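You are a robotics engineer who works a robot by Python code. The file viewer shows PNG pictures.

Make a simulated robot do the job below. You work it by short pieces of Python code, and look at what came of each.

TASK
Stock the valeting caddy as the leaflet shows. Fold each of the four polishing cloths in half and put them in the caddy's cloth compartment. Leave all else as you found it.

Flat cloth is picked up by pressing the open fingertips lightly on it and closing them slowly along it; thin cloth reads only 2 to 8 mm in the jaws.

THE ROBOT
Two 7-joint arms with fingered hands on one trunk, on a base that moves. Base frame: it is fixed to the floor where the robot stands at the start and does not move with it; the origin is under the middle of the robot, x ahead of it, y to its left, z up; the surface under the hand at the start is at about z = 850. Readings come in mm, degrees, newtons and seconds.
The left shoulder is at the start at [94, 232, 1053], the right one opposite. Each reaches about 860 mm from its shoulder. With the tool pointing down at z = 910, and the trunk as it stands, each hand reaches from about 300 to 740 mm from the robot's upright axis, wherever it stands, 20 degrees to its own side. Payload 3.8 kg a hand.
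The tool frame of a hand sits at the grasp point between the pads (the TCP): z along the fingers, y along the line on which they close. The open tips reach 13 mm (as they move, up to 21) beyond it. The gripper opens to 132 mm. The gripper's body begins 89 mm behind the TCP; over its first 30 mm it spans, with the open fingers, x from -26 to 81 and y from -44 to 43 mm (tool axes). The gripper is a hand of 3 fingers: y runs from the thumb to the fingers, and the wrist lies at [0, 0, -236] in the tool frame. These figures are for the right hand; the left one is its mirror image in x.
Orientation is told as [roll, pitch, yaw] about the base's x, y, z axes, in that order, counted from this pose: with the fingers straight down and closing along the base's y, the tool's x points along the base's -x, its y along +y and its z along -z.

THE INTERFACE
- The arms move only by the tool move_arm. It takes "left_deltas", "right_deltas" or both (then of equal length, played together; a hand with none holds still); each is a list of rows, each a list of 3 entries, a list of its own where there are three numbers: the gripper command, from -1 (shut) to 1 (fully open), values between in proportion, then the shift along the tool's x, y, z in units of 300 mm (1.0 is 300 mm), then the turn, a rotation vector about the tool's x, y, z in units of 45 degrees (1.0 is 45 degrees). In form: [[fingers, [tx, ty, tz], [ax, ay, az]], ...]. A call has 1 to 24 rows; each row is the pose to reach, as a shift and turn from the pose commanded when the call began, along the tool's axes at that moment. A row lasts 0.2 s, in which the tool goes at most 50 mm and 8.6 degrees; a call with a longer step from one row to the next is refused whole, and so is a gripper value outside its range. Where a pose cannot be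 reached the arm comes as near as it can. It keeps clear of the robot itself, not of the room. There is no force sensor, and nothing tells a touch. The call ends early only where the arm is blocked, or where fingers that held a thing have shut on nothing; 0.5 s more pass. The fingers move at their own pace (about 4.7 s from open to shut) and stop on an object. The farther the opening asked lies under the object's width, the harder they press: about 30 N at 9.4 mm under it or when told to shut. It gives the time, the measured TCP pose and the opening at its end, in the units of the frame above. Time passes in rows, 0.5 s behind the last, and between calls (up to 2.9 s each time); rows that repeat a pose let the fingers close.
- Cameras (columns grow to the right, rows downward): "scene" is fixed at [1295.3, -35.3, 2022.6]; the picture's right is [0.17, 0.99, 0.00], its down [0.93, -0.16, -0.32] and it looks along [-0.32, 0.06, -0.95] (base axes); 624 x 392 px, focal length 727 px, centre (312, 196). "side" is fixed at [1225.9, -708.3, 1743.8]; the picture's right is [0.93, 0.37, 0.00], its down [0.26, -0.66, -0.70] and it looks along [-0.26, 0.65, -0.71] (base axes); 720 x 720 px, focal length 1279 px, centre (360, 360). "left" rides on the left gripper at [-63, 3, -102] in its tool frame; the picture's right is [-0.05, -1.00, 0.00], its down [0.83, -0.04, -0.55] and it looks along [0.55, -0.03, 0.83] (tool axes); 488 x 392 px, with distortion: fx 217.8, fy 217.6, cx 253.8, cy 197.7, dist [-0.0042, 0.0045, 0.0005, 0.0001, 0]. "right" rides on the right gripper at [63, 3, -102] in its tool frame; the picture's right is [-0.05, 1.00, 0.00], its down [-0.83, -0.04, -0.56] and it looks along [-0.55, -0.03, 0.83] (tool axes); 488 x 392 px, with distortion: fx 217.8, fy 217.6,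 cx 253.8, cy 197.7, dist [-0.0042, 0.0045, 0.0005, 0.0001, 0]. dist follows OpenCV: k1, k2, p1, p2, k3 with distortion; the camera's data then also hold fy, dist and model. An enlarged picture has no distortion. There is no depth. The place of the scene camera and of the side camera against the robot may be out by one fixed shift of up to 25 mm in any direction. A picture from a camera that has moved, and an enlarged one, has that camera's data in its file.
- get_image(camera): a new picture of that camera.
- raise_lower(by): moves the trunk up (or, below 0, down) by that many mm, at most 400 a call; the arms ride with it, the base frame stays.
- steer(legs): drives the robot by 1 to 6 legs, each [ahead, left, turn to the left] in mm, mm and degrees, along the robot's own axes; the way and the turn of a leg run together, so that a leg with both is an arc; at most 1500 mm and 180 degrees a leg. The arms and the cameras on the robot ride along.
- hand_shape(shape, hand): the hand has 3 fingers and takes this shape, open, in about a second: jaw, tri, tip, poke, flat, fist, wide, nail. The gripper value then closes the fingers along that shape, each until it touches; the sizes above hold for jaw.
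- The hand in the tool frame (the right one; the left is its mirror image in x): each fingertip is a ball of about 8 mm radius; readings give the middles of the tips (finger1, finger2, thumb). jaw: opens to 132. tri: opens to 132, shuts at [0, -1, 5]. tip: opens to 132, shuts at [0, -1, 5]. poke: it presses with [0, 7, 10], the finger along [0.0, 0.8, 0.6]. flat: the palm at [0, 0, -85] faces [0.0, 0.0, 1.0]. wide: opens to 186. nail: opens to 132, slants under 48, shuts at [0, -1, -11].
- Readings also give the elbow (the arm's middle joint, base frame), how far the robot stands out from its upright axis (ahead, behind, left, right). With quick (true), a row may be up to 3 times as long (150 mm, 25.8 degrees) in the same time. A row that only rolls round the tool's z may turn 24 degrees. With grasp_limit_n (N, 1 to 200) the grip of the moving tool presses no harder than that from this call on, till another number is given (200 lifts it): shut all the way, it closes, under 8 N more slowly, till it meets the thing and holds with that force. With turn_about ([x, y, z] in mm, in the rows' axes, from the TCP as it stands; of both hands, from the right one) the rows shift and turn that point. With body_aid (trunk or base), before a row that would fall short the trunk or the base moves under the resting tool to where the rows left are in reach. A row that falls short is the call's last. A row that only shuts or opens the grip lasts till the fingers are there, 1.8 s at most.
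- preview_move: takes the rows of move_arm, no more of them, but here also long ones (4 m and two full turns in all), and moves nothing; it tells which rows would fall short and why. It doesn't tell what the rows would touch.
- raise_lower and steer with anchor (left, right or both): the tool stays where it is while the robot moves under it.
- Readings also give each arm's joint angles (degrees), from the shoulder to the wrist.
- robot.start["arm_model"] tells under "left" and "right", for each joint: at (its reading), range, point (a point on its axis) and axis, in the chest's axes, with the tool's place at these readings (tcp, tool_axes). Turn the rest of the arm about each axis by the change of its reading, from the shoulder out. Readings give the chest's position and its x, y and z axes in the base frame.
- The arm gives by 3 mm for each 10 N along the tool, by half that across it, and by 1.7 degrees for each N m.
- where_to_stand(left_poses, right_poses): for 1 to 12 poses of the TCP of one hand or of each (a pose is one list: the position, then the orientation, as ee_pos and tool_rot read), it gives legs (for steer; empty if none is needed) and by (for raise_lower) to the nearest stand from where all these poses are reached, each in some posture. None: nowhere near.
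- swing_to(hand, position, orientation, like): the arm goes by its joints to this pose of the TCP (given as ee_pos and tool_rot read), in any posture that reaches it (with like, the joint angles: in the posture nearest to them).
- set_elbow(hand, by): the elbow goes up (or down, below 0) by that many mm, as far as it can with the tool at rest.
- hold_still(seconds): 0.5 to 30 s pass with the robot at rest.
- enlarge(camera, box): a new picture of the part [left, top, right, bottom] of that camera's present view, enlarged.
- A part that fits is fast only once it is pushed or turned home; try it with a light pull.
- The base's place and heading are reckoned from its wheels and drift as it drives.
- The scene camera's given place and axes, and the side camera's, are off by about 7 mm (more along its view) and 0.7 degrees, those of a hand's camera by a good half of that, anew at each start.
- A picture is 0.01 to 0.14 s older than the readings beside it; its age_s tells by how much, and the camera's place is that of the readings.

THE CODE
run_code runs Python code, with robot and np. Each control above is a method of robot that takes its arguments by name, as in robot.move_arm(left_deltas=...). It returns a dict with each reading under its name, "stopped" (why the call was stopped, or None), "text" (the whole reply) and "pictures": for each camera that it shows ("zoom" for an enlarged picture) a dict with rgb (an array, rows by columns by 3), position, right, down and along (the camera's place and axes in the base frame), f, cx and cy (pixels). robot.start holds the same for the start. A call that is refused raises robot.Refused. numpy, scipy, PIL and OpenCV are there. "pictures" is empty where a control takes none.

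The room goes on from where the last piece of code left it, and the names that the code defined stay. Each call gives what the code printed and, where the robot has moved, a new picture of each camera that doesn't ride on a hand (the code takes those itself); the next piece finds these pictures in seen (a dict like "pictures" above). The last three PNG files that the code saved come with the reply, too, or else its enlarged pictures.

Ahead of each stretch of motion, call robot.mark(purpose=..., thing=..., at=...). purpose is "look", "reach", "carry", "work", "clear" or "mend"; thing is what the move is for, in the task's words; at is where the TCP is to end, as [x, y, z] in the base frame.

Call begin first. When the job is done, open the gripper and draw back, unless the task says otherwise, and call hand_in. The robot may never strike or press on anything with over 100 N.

Request:
begin()

```text
The code runs in /workdir/runs/start0.
time_s: 0.0
left_ee_pos: [462.8, 230.8, 1020.6]
left_tool_rot: [-0.1, -0.6, 0.1]
left_opening: 131.8
left_shape: jaw
left_fingertips: [[-12.1, 74.8, 4.4], [11.5, 74.1, 5.1], [0.3, -74.6, 4.0]]
left_joint angles: [149.2, 82.2, -91.5, 106.3, -61.1, 98.3, -34.3]
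left_elbow: [274.2, 458.0, 1198.0]
right_ee_pos: [351.3, -123.6, 1086.1]
right_tool_rot: [0.1, 0.1, 0.3]
right_opening: 131.8
right_shape: jaw
right_fingertips: [[12.1, 73.9, 4.7], [-11.9, 74.4, 5.3], [0.0, -75.0, 4.1]]
right_joint angles: [156.8, 71.1, -78.1, 114.0, 134.0, -101.6, -8.3]
right_elbow: [290.9, -404.8, 1242.0]
trunk travel left (down, up): [-337.0, 144.0]
robot x, y, heading: [2.5, 0.3, -0.1]
stands out: [550.0, 280.0, 530.0, 470.0]
chest position: [48.8, 0.1, 1036.7]
chest axes: [[0.8656, 0.0, -0.5008], [0.0, 1.0, 0.0], [0.5008, 0.0, 0.8656]]
at 0 s; pictures: scene, side
```

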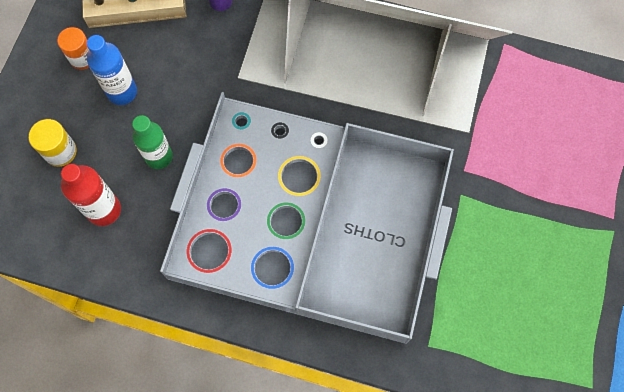

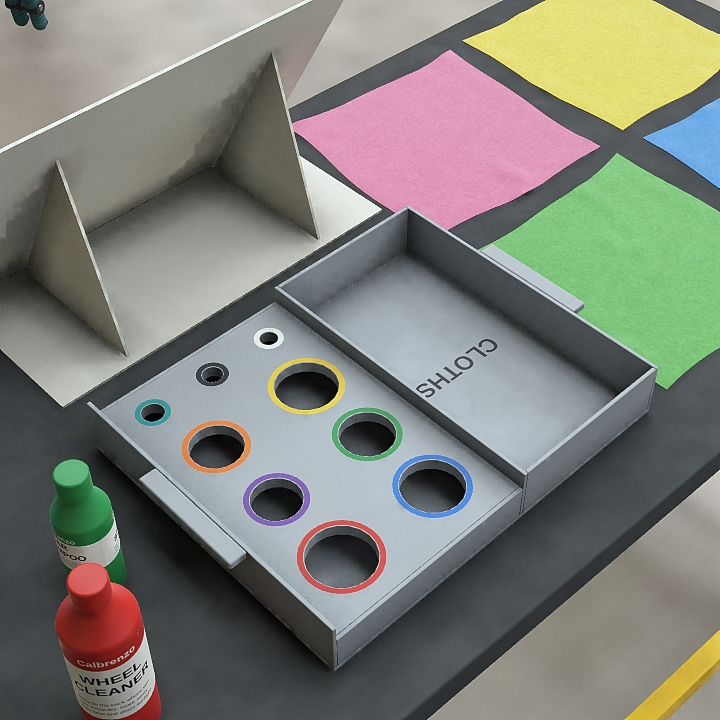

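```python
from PIL import Image
import json
def save(p,name,scale=1):
    im=Image.fromarray(p['rgb'])
    if scale!=1: im=im.resize((int(im.width*scale),int(im.height*scale)),Image.LANCZOS)
    im.save(name)
L=robot.get_image(camera='left'); R=robot.get_image(camera='right')
print(L.keys()); print(L['text'])
pl=L['pictures']['left']; pr=R['pictures']['right']
print({k:v for k,v in pl.items() if k!='rgb'})
print({k:v for k,v in pr.items() if k!='rgb'})
save(pl,'l.png',2); save(pr,'r.png',2)
print(robot.start.keys())
print(robot.start['arm_model'])
print([m for m in dir(robot) if not m.startswith('_')])
```

```text
dict_keys(['stopped', 'text', 'taken', 'pictures'])
taken
{'position': array([ 524.8,  234. , 1122.9]), 'right': array([ 0.0519, -0.9986,  0.0011]), 'down': array([-0.8362, -0.0429,  0.5468]), 'along': array([-0.546 , -0.0293, -0.8373]), 'f': 217.8, 'cx': 253.8, 'cy': 197.7, 'fy': 217.6, 'dist': array([-0.0042,  0.0045,  0.0005,  0.0001,  0.    ]), 'model': 'radial', 'age_s': 0.04}
{'position': array([ 287.5, -120.6, 1187.6]), 'right': array([0.0471, 0.999 , 0.0023]), 'down': array([ 0.8321, -0.0405,  0.5532]), 'along': array([ 0.5527, -0.0241, -0.833 ]), 'f': 217.8, 'cx': 253.8, 'cy': 197.7, 'fy': 217.6, 'dist': array([-0.0042,  0.0045,  0.0005,  0.0001,  0.    ]), 'model': 'radial', 'age_s': 0.039}
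dict_keys(['stopped', 'text', 'time_s', 'left_ee_pos', 'left_tool_rot', 'left_opening', 'left_shape', 'left_fingertips', 'left_joint angles', 'left_elbow', 'right_ee_pos', 'right_tool_rot', 'right_opening', 'right_shape', 'right_fingertips', 'right_joint angles', 'right_elbow', 'trunk travel left (down, up)', 'robot x, y, heading', 'stands out', 'chest position', 'chest axes', 'pictures', 'arm_model'])
{'left': {'at': [149.16, 82.24, -91.45, 106.29, -61.09, 98.3, -34.31], 'range': [[-66.0, 170.0], [-23.0, 147.0], [-147.0, 147.0], [2.0, 144.0], [-164.0, 164.0], [-115.0, 115.0], [-172.0, 172.0]], 'point': [[20.0, 173.9, 0.0], [30.5, 231.7, 36.2], [51.4, 305.1, 95.6], [114.5, 457.9, 252.1], [163.4, 396.4, 313.6], [245.6, 231.2, 396.5], [273.7, 231.1, 349.2]], 'axis': [[0.0, -0.9553, -0.2955], [-0.8586, -0.1515, 0.4897], [-0.2162, -0.7592, -0.6139], [0.8466, 0.1675, -0.5052], [-0.4062, 0.8167, -0.4099], [0.7104, 0.5644, 0.4205], [-0.51, 0.0012, 0.8601]], 'slides': [False, False, False, False, False, False, False], 'tcp': [366.2, 230.9, 193.2], 'tool_axes': [[-0.8601, -0.0009, -0.51], [-0.0002, 1.0, -0.0014], [0.51, -0.0012, -0.8601]]}, 'right': {'at': [156.81, 71.13, -78.05, 113.99, 133.99, -101.57, -8.28], 'range': [[-66.0, 170.0], [-23.0, 147.0], [-147.0, 147.0], [2.0, 144.0], [-164.0, 164.0], [-115.0, 115.0], [-172.0, 172.0]], 'point': [[20.0, -173.9, 0.0], [28.0, -231.3, 37.4], [50.4, -290.6, 110.5], [106.3, -405.5, 298.9], [115.6, -320.2, 349.7], [118.9, -123.9, 398.8], [146.4, -123.8, 351.2]], 'axis': [[0.0, -0.9553, 0.2955], [0.9192, -0.1163, -0.3761], [0.2317, -0.6125, 0.7558], [-0.9652, -0.048, 0.257], [0.0164, 0.9699, 0.2429], [0.8581, -0.1384, 0.4944], [0.4994, 0.0018, -0.8664]], 'slides': [False, False, False, False, False, False, False], 'tcp': [237.0, -123.5, 194.1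], 'tool_axes': [[-0.8663, -0.0057, -0.4994], [-0.0058, 1.0, -0.0013], [0.4994, 0.0018, -0.8664]]}}
['Refused', 'start']
at 0 s; pictures: l.png, r.png
```

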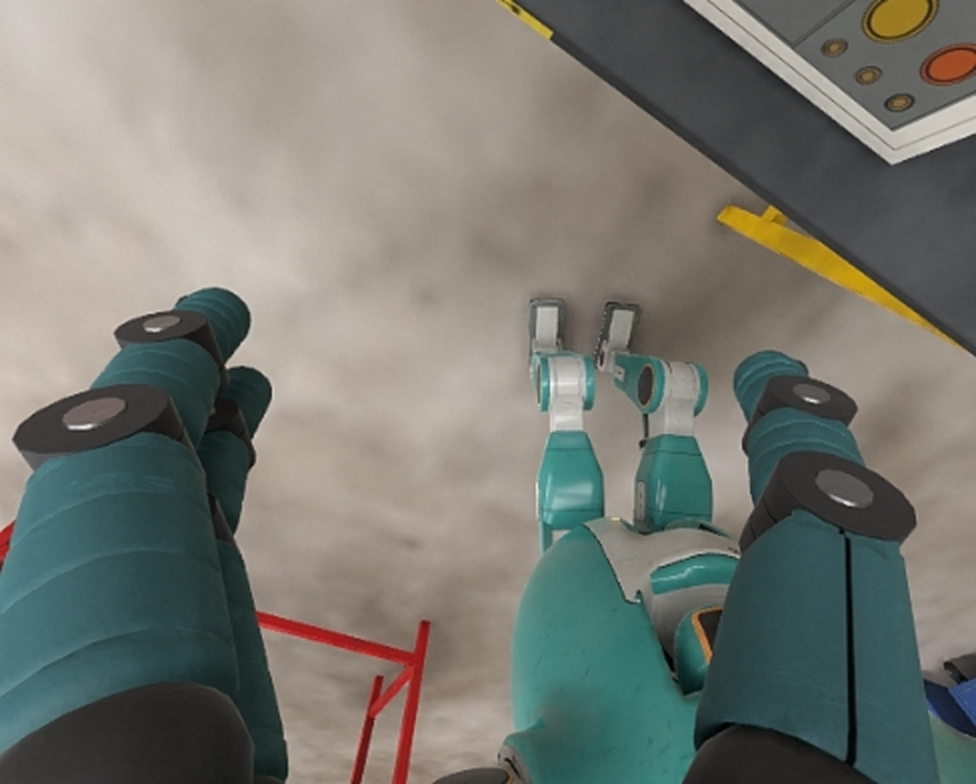

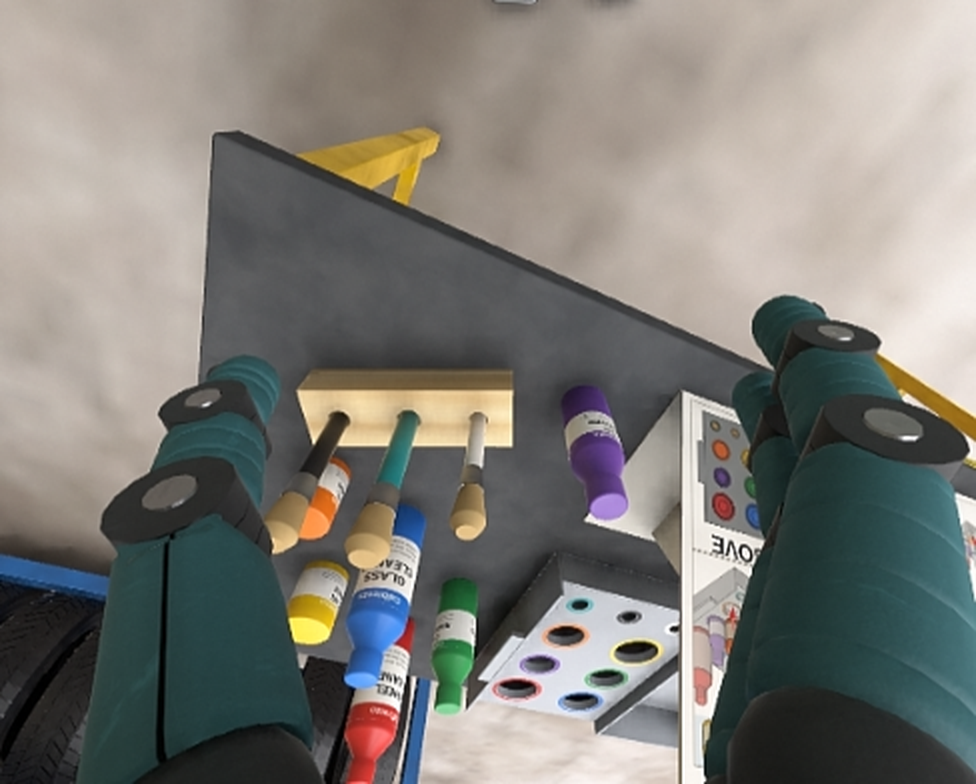

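```python
z=robot.enlarge(camera='right',box=[320,180,488,392]); p=z['pictures']['zoom']; print(z['text'],{k:v for k,v in p.items() if k!='rgb'},p['rgb'].shape)
Image.fromarray(p['rgb'][::-1,::-1]).save('a.png')
z=robot.enlarge(camera='right',box=[120,170,340,392]); p=z['pictures']['zoom']
Image.fromarray(p['rgb'][::-1,::-1]).save('b.png')
z=robot.enlarge(camera='left',box=[320,0,488,130]); p=z['pictures']['zoom']
Image.fromarray(p['rgb']).save('c.png')
for c in ['scene','side']:
    print({k:v for k,v in robot.start['pictures'][c].items() if k!='rgb'})
```

```text
1.85 times; it has an f, cx and cy of its own {'position': array([ 287.5, -120.6, 1187.6]), 'right': array([0.0471, 0.999 , 0.0023]), 'down': array([ 0.8321, -0.0405,  0.5532]), 'along': array([ 0.5527, -0.0241, -0.833 ]), 'f': 402.4, 'cx': 18.2, 'cy': 32.8, 'age_s': 0.039} (392, 488, 3)
{'position': array([1295.3,  -35.3, 2022.6]), 'right': array([0.1699, 0.9855, 0.    ]), 'down': array([ 0.9324, -0.1607, -0.3239]), 'along': array([-0.3192,  0.055 , -0.9461]), 'f': 726.6, 'cx': 312.0, 'cy': 196.0, 'age_s': 0.023}
{'position': array([1225.9, -708.3, 1743.8]), 'right': array([0.9293, 0.3694, 0.    ]), 'down': array([ 0.2634, -0.6626, -0.7012]), 'along': array([-0.259 ,  0.6516, -0.713 ]), 'f': 1279.4, 'cx': 360.0, 'cy': 360.0, 'age_s': 0.02}
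at 0 s; pictures: a.png, b.png, c.png
```

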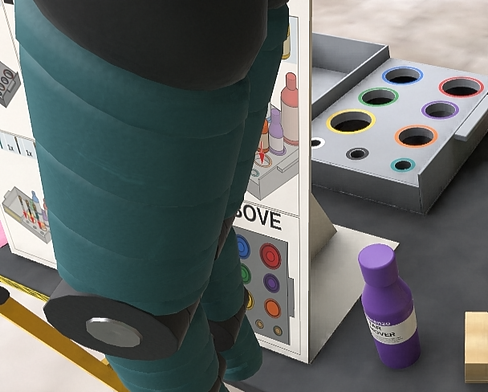

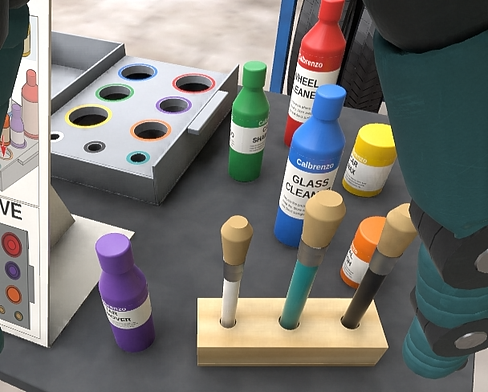

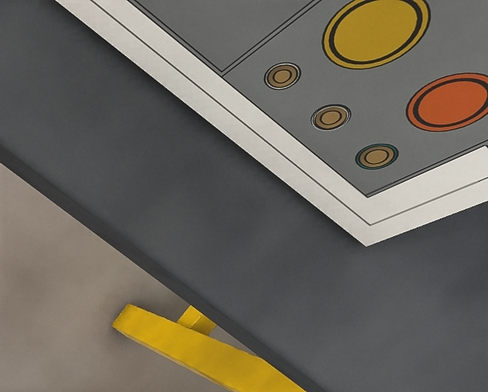

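```python
import cv2
from scipy.spatial.transform import Rotation as Rot
np.set_printoptions(precision=1,suppress=True,linewidth=150)
def ray(p,u,v):
    x=(u-p['cx'])/p['f']; y=(v-p['cy'])/p.get('fy',p['f'])
    if 'dist' in p:
        K=np.array([[p['f'],0,p['cx']],[0,p['fy'],p['cy']],[0,0,1]])
        x,y=cv2.undistortPoints(np.array([[[u,v]]],float),K,np.array(p['dist']))[0,0]
    d=x*np.array(p['right'])+y*np.array(p['down'])+np.array(p['along'])
    return np.array(p['position'],float),d/np.linalg.norm(d)
def onz(p,u,v,z=850):
    o,d=ray(p,u,v); return o+d*(z-o[2])/d[2]
def proj(p,X):
    X=np.array(X,float)-p['position']; x=X@p['right']/(X@p['along']); y=X@p['down']/(X@p['along'])
    if 'dist' in p:
        k1,k2,p1,p2,k3=p['dist']; r2=x*x+y*y; s=1+k1*r2+k2*r2*r2
        x,y=x*s+2*p1*x*y+p2*(r2+2*x*x), y*s+p1*(r2+2*y*y)+2*p2*x*y
    return np.array([p['cx']+p['f']*x,p['cy']+p.get('fy',p['f'])*y])
def tri(obs):
    A=np.zeros((3,3));b=np.zeros(3);rs=[]
    for p,u,v in obs:
        o,d=ray(p,u,v); M=np.eye(3)-np.outer(d,d); A+=M;b+=M@o; rs.append((o,M))
    X=np.linalg.solve(A,b); return X,[round(float(np.linalg.norm(M@(X-o))),1) for o,M in rs]
S0=robot.start['pictures']['scene']; D0=robot.start['pictures']['side']
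for n,a,b in [('red',(209,250),(341,556)),('blue',(272,267),(432,486)),('purple',(224,204),(276,499)),('green',(286,220),(367,434)),('orange',(238,160),(216,446)),('yellow',(299,175),(306,385)),('teal',(241,121),(153,412)),('black',(280,130),(212,374)),('white',(319,140),(268,338)),
  ('pink c',(465,171),(446,230)),('pink2',(505,44),(293,124)),('pink3',(614,218),(599,146)),('green1',(613,231),(618,153)),('green2',(429,346),(667,389)),('cad c1',(452,149),(407,208)),('cad c2',(346,124),(277,288)),('cad c3',(411,338),(657,368)),('cad4',(298,307),(526,473)),('stand',(470,131),(381,211)),('stand',(238,78),(64,406)),('redcap',(73,175),(88,577)),('greencap',(143,125),(71,471))]:
    print(n,*tri([(S0,*a),(D0,*b)]))
print('table',[onz(pr,u/2,v/2) for u,v in [(216,132),(238,132),(760,368),(202,380)]],[onz(pl,u/2,v/2) for u,v in [(550,35),(976,350)]])
print('table far',[onz(S0,*a) for a in [(0,275),(430,392),(0,70),(30,0),(540,33),(624,55)]])
print('leaflet',onz(pl,892/2,163/2),onz(pl,685/2,0),onz(pr,682/2,392/2))
save(S0,'a.png',2)
```

```text
red [ 982.4 -147.1  899.4] [4.1, 4.1]
blue [1026.8  -52.5  900.1] [4.0, 4.0]
purple [ 909.9 -113.3  899.5] [4.0, 4.0]
green [954.2 -18.3 900. ] [4.2, 4.2]
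orange [837.9 -80.2 900.7] [4.0, 4.0]
yellow [881.7  15.1 901.4] [4.1, 4.1]
teal [768.6 -65.3 901.1] [3.8, 3.8]
black [795.9  -3.  900.3] [3.9, 3.9]
white [824.6  58.4 900.5] [3.4, 3.4]
pink c [919.  290.5 884.3] [7.4, 7.4]
pink2 [686.1 423.9 870.1] [5.6, 5.6]
pink3 [1031.3  522.   863.1] [3.2, 3.2]
green1 [1054.6  511.4  867.2] [4.2, 4.2]
green2 [1185.4  171.5  860.3] [4.1, 4.1]
cad c1 [885.4 269.4 917.5] [4.1, 4.1]
cad c2 [813.  105.9 920.5] [4.0, 4.0]
cad c3 [1174.3  137.3  917.1] [3.6, 3.6]
cad4 [1099.   -22.7  915.8] [3.8, 3.8]
stand [835.8 324.6 857.8] [4.6, 4.6]
stand [666.5 -59.9 862.6] [4.1, 4.1]
redcap [ 872.3 -314.5 1033. ] [1.5, 1.5]
greencap [ 791.6 -213.2  994.2] [1.9, 1.9]
table [array([ 292.3, -313.7,  850. ]), array([ 293. , -299.2,  850. ]), array([493. ,  96.7, 850. ]), array([ 481.1, -406.8,  850. ])] [array([557.1, 214.8, 850. ]), array([ 401.8, -101.1,  850. ])]
table far [array([ 947.8, -496.1,  850. ]), array([1249.8,  159.5,  850. ]), array([ 565.5, -483.7,  850. ]), array([ 425.9, -423.3,  850. ]), array([657.5, 502.1, 850. ]), array([728.2, 640.9, 850. ])]
leaflet [511.9  19.4 850. ] [573.  152.8 850. ] [515.5  31.3 850. ]
at 0 s; pictures: a.png
```

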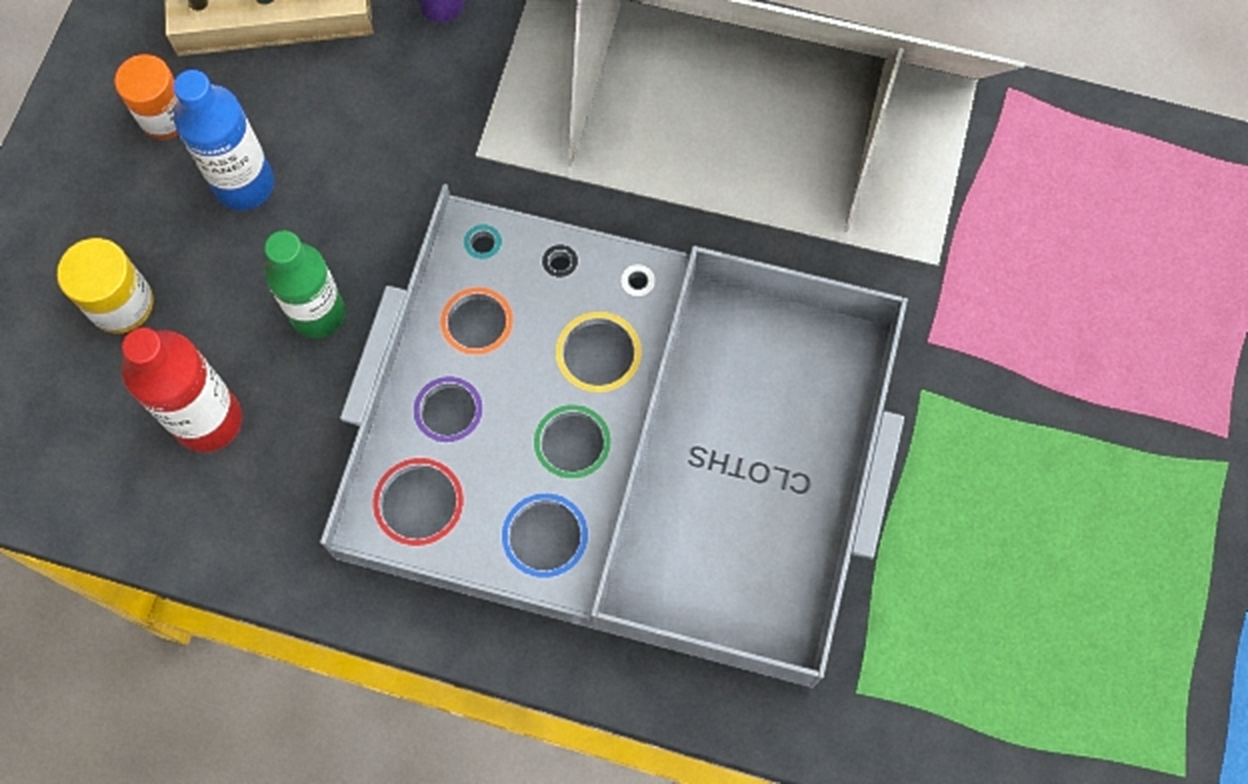

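```python
def zoom(cam,box,name=None):
    z=robot.enlarge(camera=cam,box=[int(b) for b in box]); p=z['pictures']['zoom']
    if name: Image.fromarray(p['rgb']).save(name)
    return p
zs1=zoom('scene',[0,0,260,240],'a.png'); zs2=zoom('scene',[150,80,360,320],'b.png'); zd1=zoom('side',[0,440,260,720],'c.png')
for p in (zs1,zs2,zd1): print(p['rgb'].shape,p['f'],p['cx'],p['cy'])
```

```text
(392, 624, 3) 1186.8 509.6 320.1
(392, 624, 3) 1186.8 405.1 189.5
(720, 720, 3) 3289.9 925.7 -205.7
at 0 s; pictures: a.png, b.png, c.png
```

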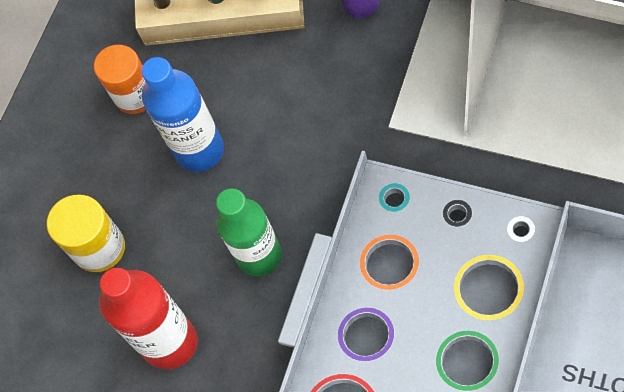

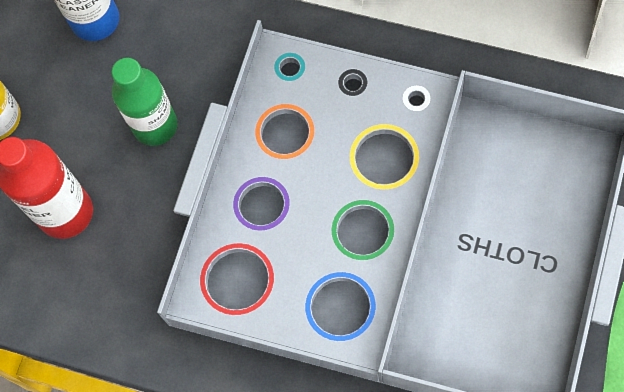

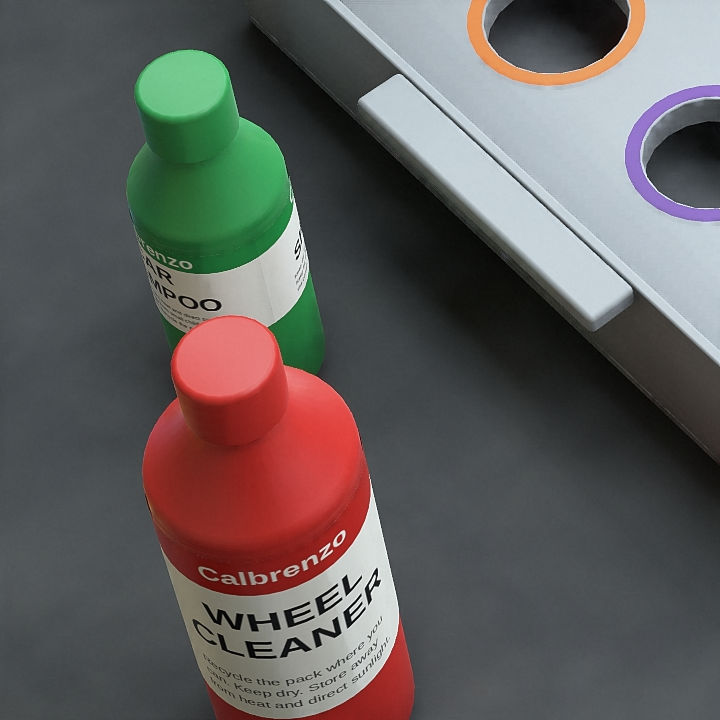

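```python
TH=np.radians(-24.6)
U=np.array([np.cos(TH),np.sin(TH),0]); V=np.array([-np.sin(TH),np.cos(TH),0]); Z=np.array([0,0,1.])
def T(X): X=np.array(X,float); return np.array([X@U,X@V,X[2]])
def B(u,v,z): return u*U+v*V+z*Z
for n,a,b,c in [('red',(209,250),(341,556),(517,689)),('blue',(272,267),(432,486),(581,701)),('purple',(224,204),(276,499),(539,663)),('green',(286,220),(367,434),(606,678)),('orange',(238,160),(216,446),(565,635)),('yellow',(299,175),(306,385),(636,652)),('teal',(241,121),(153,412),(580,605)),('black',(280,130),(212,374),(629,617))]:
    X,r=tri([(S0,*a),(D0,*b)]); X2,r2=tri([(S0,*a),(pr,c[0]/2,c[1]/2)]); X3,r3=tri([(D0,*b),(pr,c[0]/2,c[1]/2)])
    print(n,T(X),r,T(X2),r2,T(X3),r3)
for n,a,c in [('redcap',(116,283),None),('greencap',(231,201),(449,707)),('bluecap',(156,69),(361,680)),('yellowtop',(75,220),(310,628)),('orangetop',(118,64),(314,528))]:
    if c: X,r=tri([(zs1,*a),(pr,c[0]/2,c[1]/2)]); print(n,X,T(X),r)
for n,uv in [('purple base',(585,400)),('rack',(312,370)),('rack',(513,370)),('tablecorner',(216,132)),('t',(760,368)),('t',(202,380))]:
    print(n,T(onz(pr,uv[0]/2,uv[1]/2)))
print('cloth corners'); 
for uv in [(505,44),(465,171),(614,218),(460,195),(613,231),(429,346),(592,386)]: print(T(onz(S0,*uv,860)))
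for uv in [(293,124),(451,50),(599,146),(618,153),(463,41),(624,129),(644,137)]: print('side',T(onz(D0,*uv,860)))
print('stand', T(onz(S0,238,78,860)),T(onz(S0,470,131,860)),T(onz(S0,488,40,860)))
print('gusset top',T(tri([(S0,449,25),(D0,273,54)])[0]))
print('leaflet front', T(onz(pl,892/2,163/2)),T(onz(pl,685/2,0)),T(onz(pr,682/2,392/2)))
for zz in (1100,1150,1200): print(zz,T(onz(S0,511,33,zz)),T(onz(S0,345,0,zz)),T(onz(D0,0,152,zz)),T(onz(D0,290,0,zz)))
print('far',[T(onz(S0,*a,860)) for a in [(0,275),(430,392),(0,70),(30,0),(540,33),(624,55)]])
```

```text
red [954.4 275.2 899.4] [4.1, 4.1] [949.8 277.6 902.8] [3.8, 3.8] [956.1 281.2 897.4] [3.5, 3.5]
blue [955.5 379.7 900.1] [4.0, 4.0] [950.6 381.  902.3] [3.1, 3.1] [956.7 385.5 897.5] [2.9, 2.9]
purple [874.4 275.7 899.5] [4.0, 4.0] [870.1 277.1 902.2] [3.0, 3.0] [876.  280.8 897.2] [2.7, 2.7]
green [875.2 380.5 900. ] [4.2, 4.2] [871.3 380.4 903.3] [1.6, 1.6] [877.7 384.6 898.7] [2.0, 2.0]
orange [795.2 275.9 900.7] [4.0, 4.0] [791.1 276.9 903.6] [2.8, 2.8] [796.6 280.8 898.5] [2.6, 2.6]
yellow [795.4 380.7 901.4] [4.1, 4.1] [791.9 380.2 904.7] [1.2, 1.2] [797.8 384.5 900.1] [1.8, 1.8]
teal [726.  260.5 901.1] [3.8, 3.8] [722.7 262.  905.7] [3.0, 3.0] [727.6 265.5 900.1] [3.3, 3.3]
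black [724.9 328.6 900.3] [3.9, 3.9] [722.7 328.5 905.8] [1.2, 1.2] [728.1 331.9 900.7] [2.4, 2.4]
greencap [ 788.3 -208.9  997. ] [803.7 138.2 997. ] [6.2, 6.2]
bluecap [ 655.9 -259.7 1028.6] [ 704.5   36.9 1028.6] [7.3, 7.3]
yellowtop [ 754.5 -370.7  933. ] [840.4 -22.9 933. ] [11.1, 11.1]
orangetop [ 586.4 -315.6  936.7] [664.5 -42.8 936.7] [11.6, 11.6]
purple base [497.2 163.7 850. ]
rack [559.  -78.4 850. ]
rack [492.2  88.7 850. ]
tablecorner [ 396.3 -163.5  850. ]
t [408.  293.1 850. ]
t [ 606.8 -169.6  850. ]
cloth corners
[434.8 670.3 860. ]
[697.  646.9 860. ]
[716.  903.9 860. ]
[741.9 646.9 860. ]
[739.1 905.2 860. ]
[1002.5  648.   860. ]
[997.9 905.2 860. ]
side [443.4 680.5 860. ]
side [461.7 932.9 860. ]
side [721.4 907.9 860. ]
side [745.1 913.1 860. ]
side [457.7 959.6 860. ]
side [720.5 955.6 860. ]
side [746.6 959.8 860. ]
stand [625.6 220.  860. ] [621.3 641.1 860. ] [434.5 638.9 860. ]
gusset top [ 561.5  555.4 1064.8]
leaflet front [457.3 230.8 850. ] [457.4 377.4 850. ] [455.7 243.1 850. ]
1100 [ 571.   641.9 1100. ] [ 578.5  395.1 1100. ] [ 565.8  254.7 1100. ] [ 548.6  595.1 1100. ]
1150 [ 604.6  634.6 1150. ] [ 611.7  401.2 1150. ] [ 631.3  224.6 1150. ] [ 615.5  538.5 1150. ]
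1200 [ 638.3  627.3 1200. ] [ 645.   407.3 1200. ] [ 696.8  194.4 1200. ] [ 682.3  481.9 1200. ]
far [array([1069.4,  -51.7,  860. ]), array([1071.,  664.,  860.]), array([ 719.6, -198.3,  860. ]), array([ 568.9, -201.5,  860. ]), array([395.7, 728.3, 860. ]), array([402.1, 882.6, 860. ])]
at 0 s; pictures: none, as the robot has not moved
```

```python
from scipy.spatial.transform import Slerp
R0=np.diag([-1.,1,-1])
def rpy2R(r): return Rot.from_euler('xyz',r,degrees=True).as_matrix()@R0
def R2rpy(R): return Rot.from_matrix(R@R0).as_euler('xyz',degrees=True)
st=dict(robot.start)
CMD={}
def sync(r,hands=('left','right')):
    for h in hands:
        g=CMD[h][2] if h in CMD else 1.0
        CMD[h]=[np.array(r[h+'_ee_pos'],float),rpy2R(r[h+'_tool_rot']),g]
sync(st)
def upd(r):
    for k,v in r.items():
        if k not in('pictures','text'): st[k]=v
def show(r=None):
    r=r or st
    print('t',r.get('time_s'),'stopped',r.get('stopped'),'base',r.get('robot x, y, heading'),'chest',r.get('chest position'),'trunk',r.get('trunk travel left (down, up)'))
    for h in('left','right'):
        print(' ',h,r[h+'_ee_pos'],r[h+'_tool_rot'],'open',r[h+'_opening'],'q',r[h+'_joint angles'],'elb',r[h+'_elbow'])
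def rows_from(h,poses):
    p0,Ra,_=CMD[h]; out=[]
    for p,R,g in poses:
        out.append([float(np.clip(g,-1,1)),(Ra.T@(np.array(p)-p0)/300).tolist(),(np.degrees(Rot.from_matrix(Ra.T@R).as_rotvec())/45).tolist()])
    return out
def dense(h,wps,rad=40,N=40,start=None):
    # polyline with rounded corners; wps: (pos,R or None,grip or None)
    s=start or CMD[h]
    P=[np.array(s[0],float)];Rs=[s[1]];G=[s[2]]
    for p,R,g in wps:
        P.append(np.array(p,float) if p is not None else P[-1]);Rs.append(R if R is not None else Rs[-1]);G.append(g if g is not None else G[-1])
    n=len(P)-1; t=np.linspace(0,n,n*N+1); P=np.array(P)
    X=np.array([np.interp(t,np.arange(n+1),P[:,k]) for k in range(3)]).T
    for i in range(1,n):
        l0=np.linalg.norm(P[i]-P[i-1]);l1=np.linalg.norm(P[i+1]-P[i])
        if min(l0,l1)<1e-6: continue
        rr=rad[i-1] if isinstance(rad,(list,tuple)) else rad
        if rr<=0: continue
        a=min(rr/l0,.5);b=min(rr/l1,.5)
        A=P[i]+(P[i-1]-P[i])*a;C=P[i]+(P[i+1]-P[i])*b
        for j in np.where((t>i-a)&(t<i+b))[0]:
            w=.5*(t[j]-(i-a))/a if t[j]<i else .5+.5*(t[j]-i)/b
            X[j]=(1-w)**2*A+2*w*(1-w)*P[i]+w*w*C
    RR=Slerp(np.arange(n+1),Rot.from_matrix(np.array(Rs)))(t)
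    GG=np.array([G[min(int(np.ceil(tt-1e-9)),n)] for tt in t])
    return X,RR,GG
def timed(ds,v=44,w=7.8,ease=True):
    cost=0
    for X,RR,GG in ds:
        c=np.maximum(np.linalg.norm(np.diff(X,axis=0),axis=1)/v,np.degrees((RR[:-1].inv()*RR[1:]).magnitude())/w)
        cost=np.maximum(cost,c)
    s=np.r_[0,np.cumsum(cost+1e-9)]
    n=max(1,int(np.ceil(s[-1]+(1.0 if ease else 0)-1e-6)))
    wt=np.ones(n)
    if ease and n>=3: wt[0]=wt[-1]=.5
    q=np.cumsum(wt)/wt.sum()*s[-1]
    idx=np.interp(q,s,np.arange(len(s)))
    outs=[]
    for X,RR,GG in ds:
        k=np.arange(len(X)); sl=Slerp(k,RR)(np.clip(idx,0,len(X)-1)).as_matrix()
        outs.append([(np.array([np.interp(i,k,X[:,c]) for c in range(3)]),sl[j],GG[min(int(np.ceil(i)),len(X)-1)]) for j,i in enumerate(idx)])
    return outs
def plan(v=44,w=7.8,rad=40,ease=True,**hw):
    hs=list(hw); o=timed([dense(h,hw[h],rad) for h in hs],v,w,ease); return dict(zip(hs,o))
def prev(pl_):
    n=len(next(iter(pl_.values()))); ii=np.unique(np.linspace(0,n-1,min(n,24)).round().astype(int))
    r=robot.preview_move(**{h+'_deltas':rows_from(h,[ps[i] for i in ii]) for h,ps in pl_.items()}); print(n,'rows;',r['text']); return r
def run(pl_,quiet=False,**kw):
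    n=len(next(iter(pl_.values()))); k=int(np.ceil(n/24)); cuts=np.linspace(0,n,k+1).round().astype(int)
    for a,b in zip(cuts[:-1],cuts[1:]):
        r=robot.move_arm(**{h+'_deltas':rows_from(h,ps[a:b]) for h,ps in pl_.items()},**kw); upd(r)
        for h,ps in pl_.items(): CMD[h]=[np.array(ps[b-1][0]),ps[b-1][1],ps[b-1][2]]
        if r['stopped']:
            print('STOPPED',r['text']); sync(r,list(pl_)); break
    for h in pl_:
        e=np.array(r[h+'_ee_pos'])-CMD[h][0]; ea=np.degrees(Rot.from_matrix(rpy2R(r[h+'_tool_rot'])@CMD[h][1].T).as_rotvec())
        if not quiet: print(h,'err',e,ea)
    if not quiet: show(r)
    return r
print('rack',[T(onz(pr,u/2,v/2,0)) for u,v in [(0,556),(108,578),(420,690)]],[T(onz(pr,u/2,v/2,100)) for u,v in [(0,556),(108,578),(420,690)]])
print('feet',onz(pl,547/2,300/2,0),onz(pl,622/2,303/2,0),onz(pr,515/2,2,0), 'red',onz(pl,425/2,622/2,0))
print('trestle',T(onz(pl,722/2,213/2,0)),T(onz(pr,437/2,135/2,0)),T(onz(S0,93,320,0)))
P=plan(left=[((450,235,1150),rpy2R([0,-58,-24.6]),None)])
prev(P)
```

```text
rack [array([ 2619.3, -1408.3,     0. ]), array([2631.1, -999.6,    0. ]), array([3186.6,  607.7,    0. ])] [array([ 2425. , -1288.8,   100. ]), array([2435.8, -914.6,  100. ]), array([2944.6,  557.4,  100. ])]
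feet [104.9 104.7   0. ] [107.  -98.9   0. ] [112.5 -94.5   0. ] red [-1488.9   514.      0. ]
trestle [ 438.3 -125.     0. ] [ 423.2 -120.5    0. ] [1031.  -165.4    0. ]
9 rows; every row is in reach
left fingertips at the last pose, as now bent (base frame): [[490.0, 298.0, 1158.0], [479.0, 303.0, 1137.0], [422.0, 165.0, 1148.0]]
at 0 s; pictures: scene, side
```

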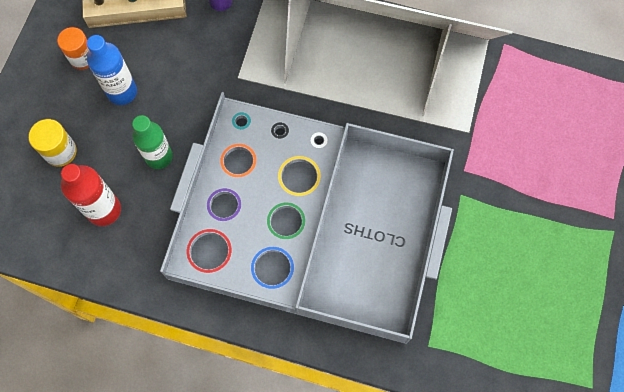

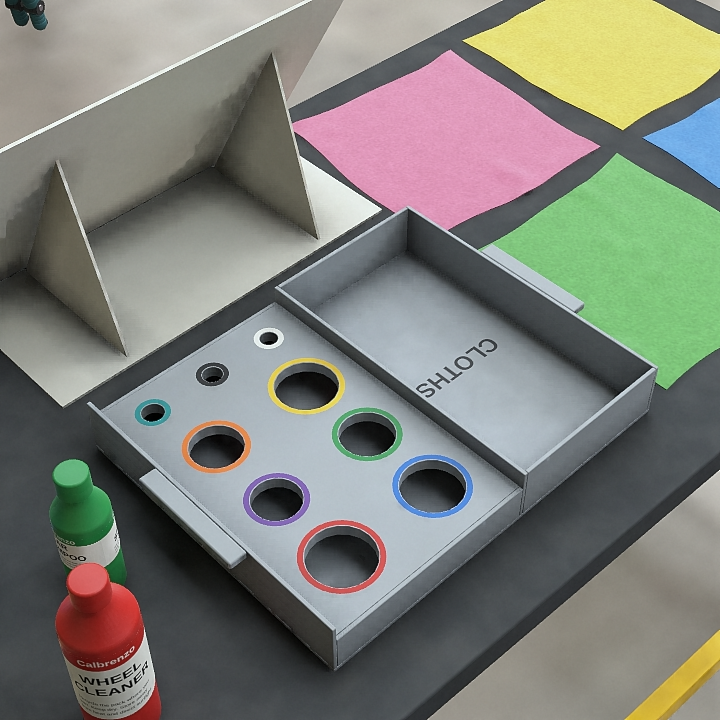

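```python
robot.mark(purpose='look',thing='leaflet',at=[450,235,1150])
r=run(P)
def img(cam,name=None,scale=2,flip=False):
    p=robot.get_image(camera=cam)['pictures'][cam]
    if name:
        q=dict(p); 
        if flip: q['rgb']=p['rgb'][::-1,::-1]
        save(q,name,scale)
    return p
pl1=img('left','l.png')
```

```text
left err [-0.4 -0.6  0.3] [ 0.4 -0.1 -0. ]
t 2.3 stopped None base [2.5, 0.3, -0.1] chest [48.8, -0.2, 1037.7] trunk [-337.0, 144.0]
  left [449.6, 234.4, 1150.3] [0.7, -57.9, -25.2] open 131.8 q [147.8, 114.4, -68.7, 134.6, -78.3, 65.8, -52.3] elb [125.0, 541.9, 1140.0]
  right [351.4, -123.7, 1086.1] [0.1, 0.1, 0.3] open 131.8 q [156.7, 71.2, -78.1, 114.1, 133.9, -101.4, -8.3] elb [291.2, -405.9, 1242.9]
at 2 s; pictures: scene, side, l.png
```

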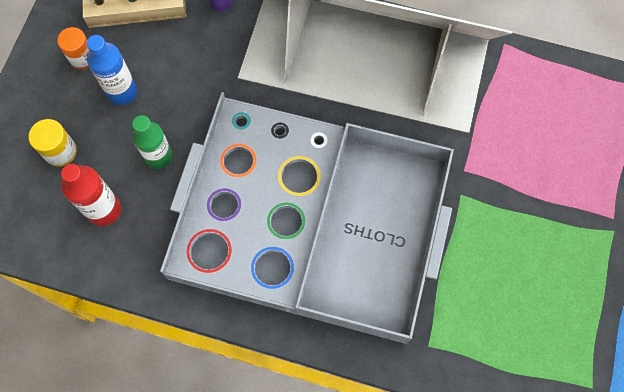

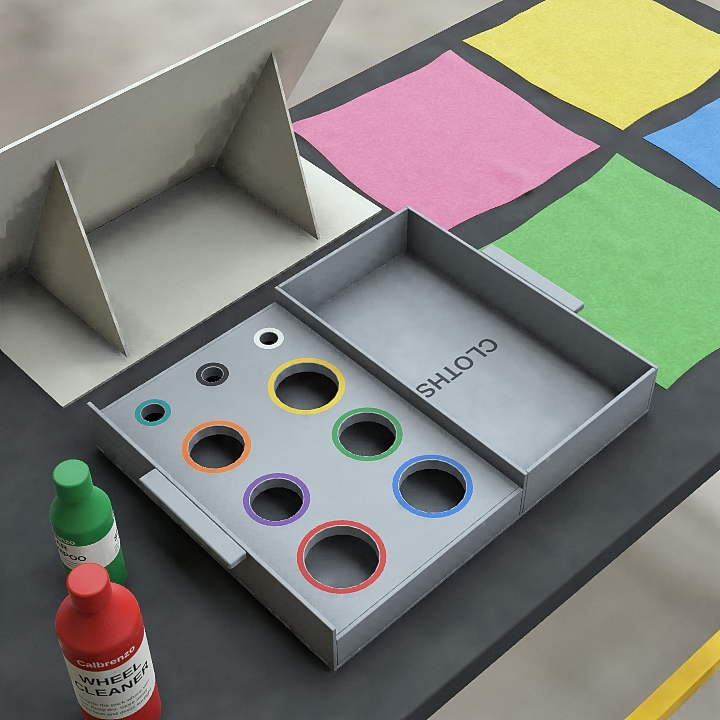

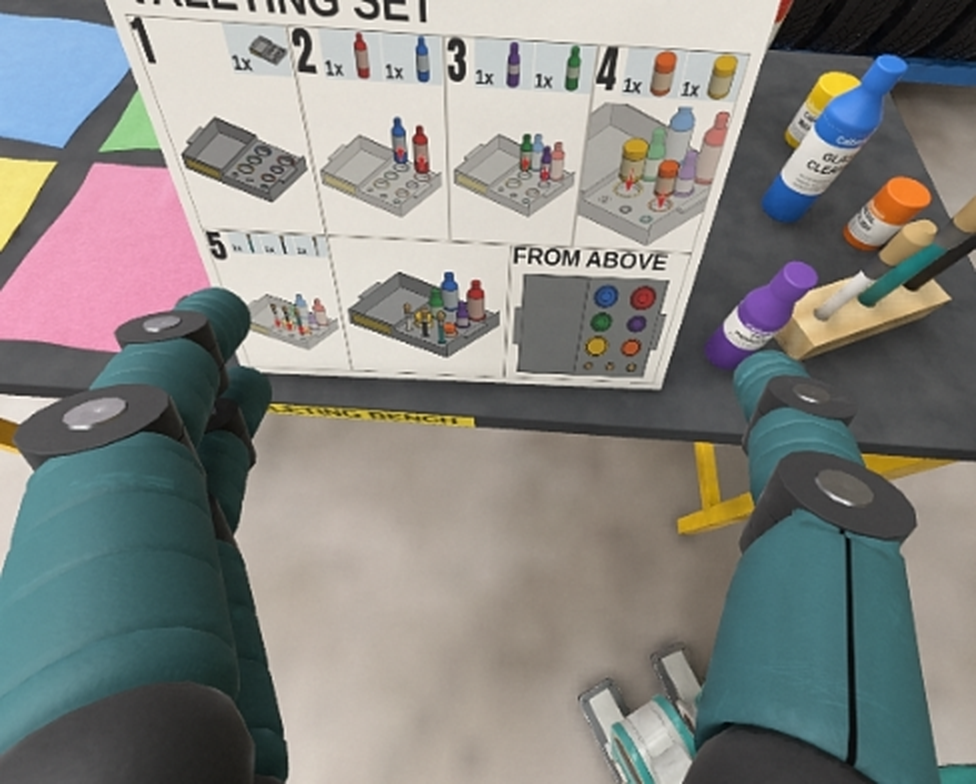

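```python
def mosaic(ps,name,cols=2):
    ims=[p['rgb'] if isinstance(p,dict) else p for p in ps]; h=max(i.shape[0] for i in ims); w=max(i.shape[1] for i in ims)
    rows=int(np.ceil(len(ims)/cols)); M=np.zeros((rows*h,cols*w,3),np.uint8)
    for k,i in enumerate(ims): M[(k//cols)*h:(k//cols)*h+i.shape[0],(k%cols)*w:(k%cols)*w+i.shape[1]]=i
    Image.fromarray(M).save(name)
mosaic([zoom('left',b) for b in ([55,0,185,110],[145,10,265,115],[215,15,315,115],[275,20,385,125])],'a.png')
mosaic([zoom('left',b) for b in ([98,112,178,178],[168,120,252,185],[250,118,345,195],[105,110,170,135])],'b.png')
```

```text
at 2 s; pictures: a.png, b.png
```

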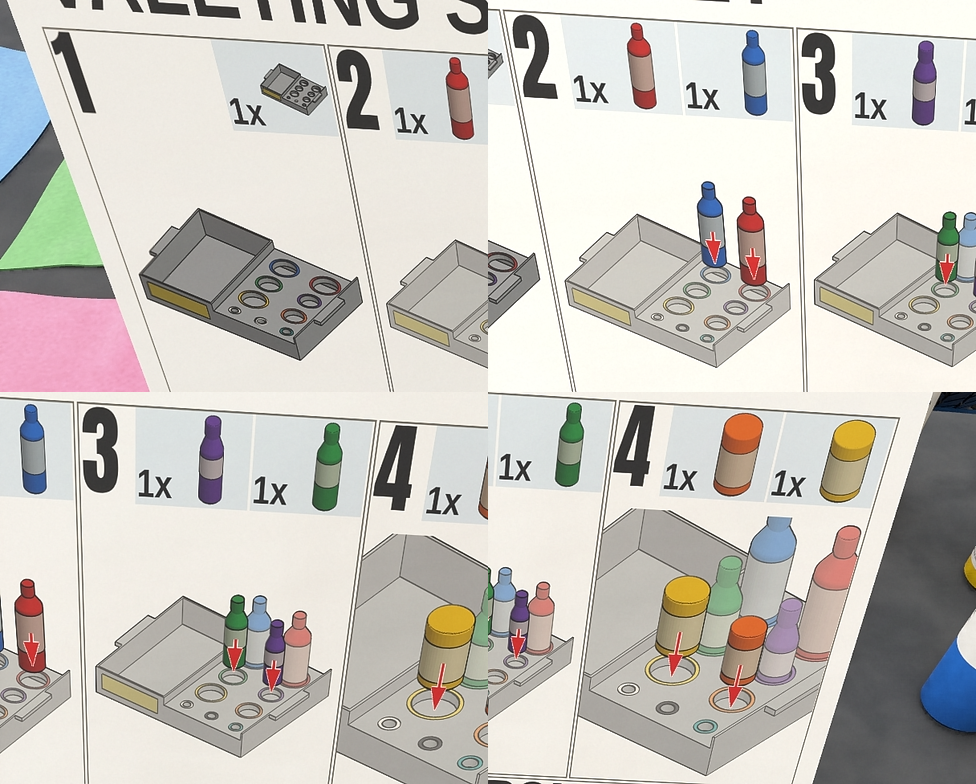

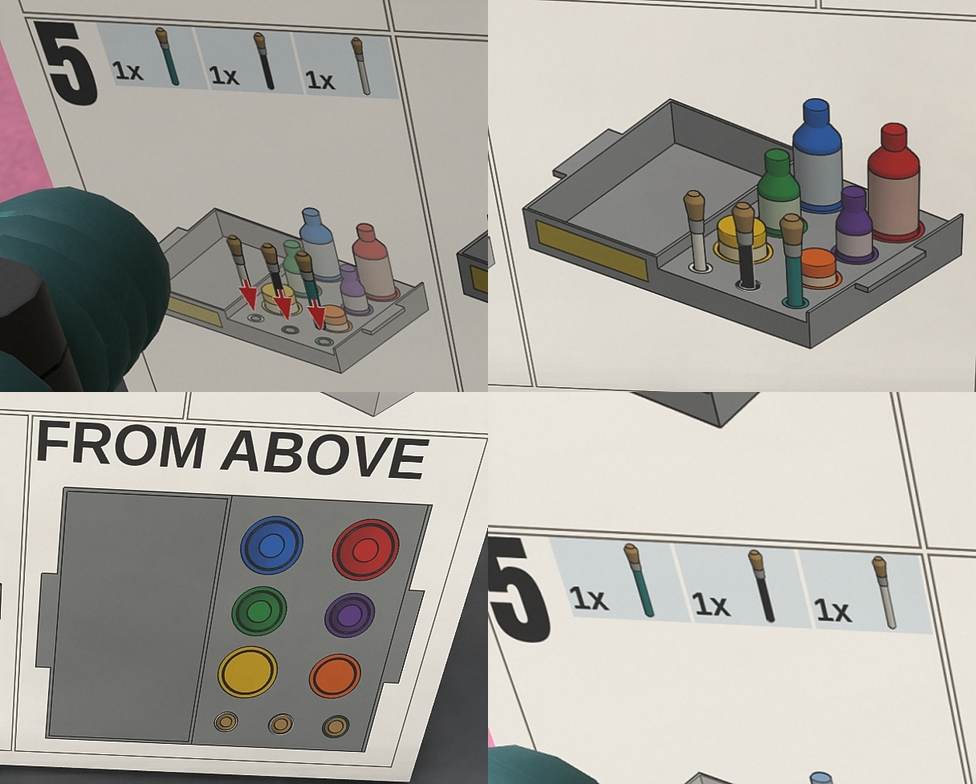

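```python
def ony(p,u,v,y):
    o,d=ray(p,u,v); return o+d*(y-o[1])/d[1]
print('belly',[ony(pl,u/2,v/2,0) for u,v in [(615,520),(640,535),(690,570),(705,615)]])
print('lknee',[ony(pl,u/2,v/2,100) for u,v in [(570,435),(570,490),(565,360),(565,520)]])
AM=robot.start['arm_model']
def fk(h,q,full=False):
    m=AM[h]; R=np.eye(3); t=np.zeros(3); pts=[]; axs=[]
    for i in range(7):
        a=R@np.array(m['axis'][i]); a/=np.linalg.norm(a); p=R@np.array(m['point'][i])+t
        pts.append(p); axs.append(a)
        Ri=Rot.from_rotvec(a*np.radians(q[i]-m['at'][i])).as_matrix()
        R=Ri@R; t=Ri@(t-p)+p
    tcp=R@np.array(m['tcp'])+t; Rt=R@np.array(m['tool_axes']).T
    return (tcp,Rt,np.array(pts),np.array(axs)) if full else (tcp,Rt)
def chest(r=None):
    r=r or st; return np.array(r['chest position'],float),np.array(r['chest axes']).T
c,C=chest()
for h in('left','right'):
    p,R,pts,ax=fk(h,st[h+'_joint angles'],True); print(h,c+C@p,R2rpy(C@R)); print((c+pts@C.T))
rb=zoom('right',[125,175,275,295]); rc=zoom('right',[260,180,340,270]); lb=zoom('left',[345,85,488,200]); lc=zoom('left',[370,15,488,135])
mosaic([rb,rc,lb,lc],'a.png')
```

```text
belly [array([-103.3,    0. ,  569.7]), array([-14.2,   0. , 676.3]), array([ 92.,   0., 812.]), array([ 86. ,   0. , 862.3])]
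lknee [array([ 57.5, 100. , 524.3]), array([ -6.5, 100. , 593.1]), array([123.8, 100. , 372.4]), array([-77.7, 100. , 596.2])]
left [ 449.6  234.3 1149.8] [  0.6 -57.9 -25.1]
[[  66.1  173.7 1027.7]
 [  93.5  231.6 1053.4]
 [  97.2  326.3 1072.7]
 [ 124.7  542.1 1139.8]
 [ 180.   481.5 1196.6]
 [ 267.3  317.  1275.5]
 [ 309.8  297.7 1246.3]]
right [ 351.5 -123.7 1086.4] [0.2 0.  0.3]
[[  66.1 -174.1 1027.7]
 [  91.8 -231.5 1056. ]
 [ 147.7 -290.9 1108. ]
 [ 290.4 -406.1 1242.9]
 [ 323.9 -320.8 1282.1]
 [ 351.5 -124.4 1322.7]
 [ 351.6 -124.3 1267.7]]
at 2 s; pictures: a.png
```

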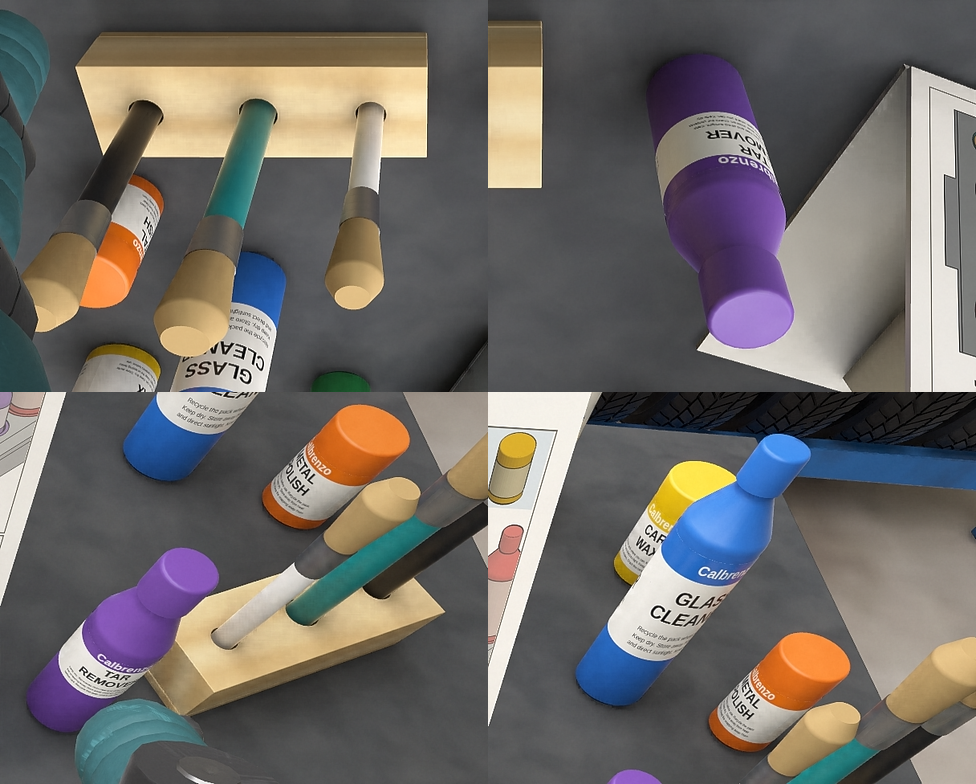

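```python
Rd=rpy2R([0,0,0])
for z in (870,1090,1250):
  for x in (650,690,730,770,820):
    r=robot.preview_move(right_deltas=rows_from('right',[((x,-232,z),Rd,1)]))
    print(z,x,r['text'].split('\nright fingertips')[0].replace('\n',' | '))
print({k:v for k,v in r.items() if k not in('text','pictures')})
```

```text
870 650 every row is in reach
870 690 every row is in reach
870 730 right hand would fall short: row 1 (row 1: the arm is stretched; short by 18.0 mm and 0.0 degrees; no clear posture reaches the last pose from here; it does with the base 100.0 mm ahead and 0.0 to the left; it does with the tool turned by [0.0, -15.0, 0.0] degrees about the base axes; with body_aid the robot looks for a place from which the rows are in reach)
870 770 right hand would fall short: row 1 (row 1: the arm is stretched; short by 67.0 mm and 0.0 degrees; no clear posture reaches the last pose from here; it does with the base 100.0 mm ahead and 0.0 to the left; it does with the tool turned by [0.0, -30.0, 0.0] degrees about the base axes; with body_aid the robot looks for a place from which the rows are in reach)
870 820 right hand would fall short: row 1 (row 1: the arm is stretched; short by 126.0 mm and 0.0 degrees; no clear posture reaches the last pose from here; it does with the base 200.0 mm ahead and 0.0 to the left; with body_aid the robot looks for a place from which the rows are in reach)
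1090 650 every row is in reach
1090 690 right hand would fall short: row 1 (row 1: joint 6 at its end (1 is at the shoulder); short by 39.0 mm and 0.0 degrees; no clear posture reaches the last pose from here; it does with the base 100.0 mm ahead and 0.0 to the left; it does with the tool turned by [21.0, -21.0, 0.0] degrees about the base axes; with body_aid the robot looks for a place from which the rows are in reach)
1090 730 right hand would fall short: row 1 (row 1: joint 6 at its end (1 is at the shoulder); short by 80.0 mm and 0.0 degrees; no clear posture reaches the last pose from here; it does with the base 200.0 mm ahead and 0.0 to the left; it does with the tool turned by [0.0, -30.0, 0.0] degrees about the base axes; with body_aid the robot looks for a place from which the rows are in reach)
1090 770 right hand would fall short: row 1 (row 1: joint 6 at its end (1 is at the shoulder); short by 121.0 mm and 0.0 degrees; no clear posture reaches the last pose from here; it does with the base 200.0 mm ahead and 0.0 to the left; with body_aid the robot looks for a place from which the rows are in reach)
1090 820 right hand would fall short: row 1 (row 1: joint 6 at its end (1 is at the shoulder); short by 172.0 mm and 0.0 degrees; no clear posture reaches the last pose from here; it does with the base 300.0 mm ahead and 0.0 to the left; with body_aid the robot looks for a place from which the rows are in reach)
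1250 650 right hand would fall short: row 1 (row 1: joint 1, 3, 6 at its end (1 is at the shoulder); short by 96.0 mm and 0.0 degrees; no clear posture reaches the last pose from here; with body_aid the robot looks for a place from which the rows are in reach)
1250 690 right hand would fall short: row 1 (row 1: joint 1, 6 at its end (1 is at the shoulder); short by 130.0 mm and 0.0 degrees; no clear posture reaches the last pose from here; with body_aid the robot looks for a place from which the rows are in reach)
1250 730 right hand would fall short: row 1 (row 1: joint 6 at its end (1 is at the shoulder); short by 161.0 mm and 0.0 degrees; no clear posture reaches the last pose from here; with body_aid the robot looks for a place from which the rows are in reach)
1250 770 right hand would fall short: row 1 (row 1: joint 3, 6 at its end (1 is at the shoulder); short by 195.0 mm and 0.0 degrees; no clear posture reaches the last pose from here; with body_aid the robot looks for a place from which the rows are in reach)
1250 820 right hand would fall short: row 1 (row 1: joint 6 at its end (1 is at the shoulder); short by 240.0 mm and 0.0 degrees; no clear posture reaches the last pose from here; with body_aid the robot looks for a place from which the rows are in reach)
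{'stopped': None, 'right hand would fall short': 'row 1 (row 1: joint 6 at its end (1 is at the shoulder); short by 240.0 mm and 0.0 degrees; no clear posture reaches the last pose from here; with body_aid the robot looks for a place from which the rows are in reach)', 'right fingertips at the last pose, as now bent (base frame)': [[808.0, -158.0, 1245.0], [832.0, -158.0, 1245.0], [820.0, -307.0, 1246.0]]}
at 2 s; pictures: scene, side
```

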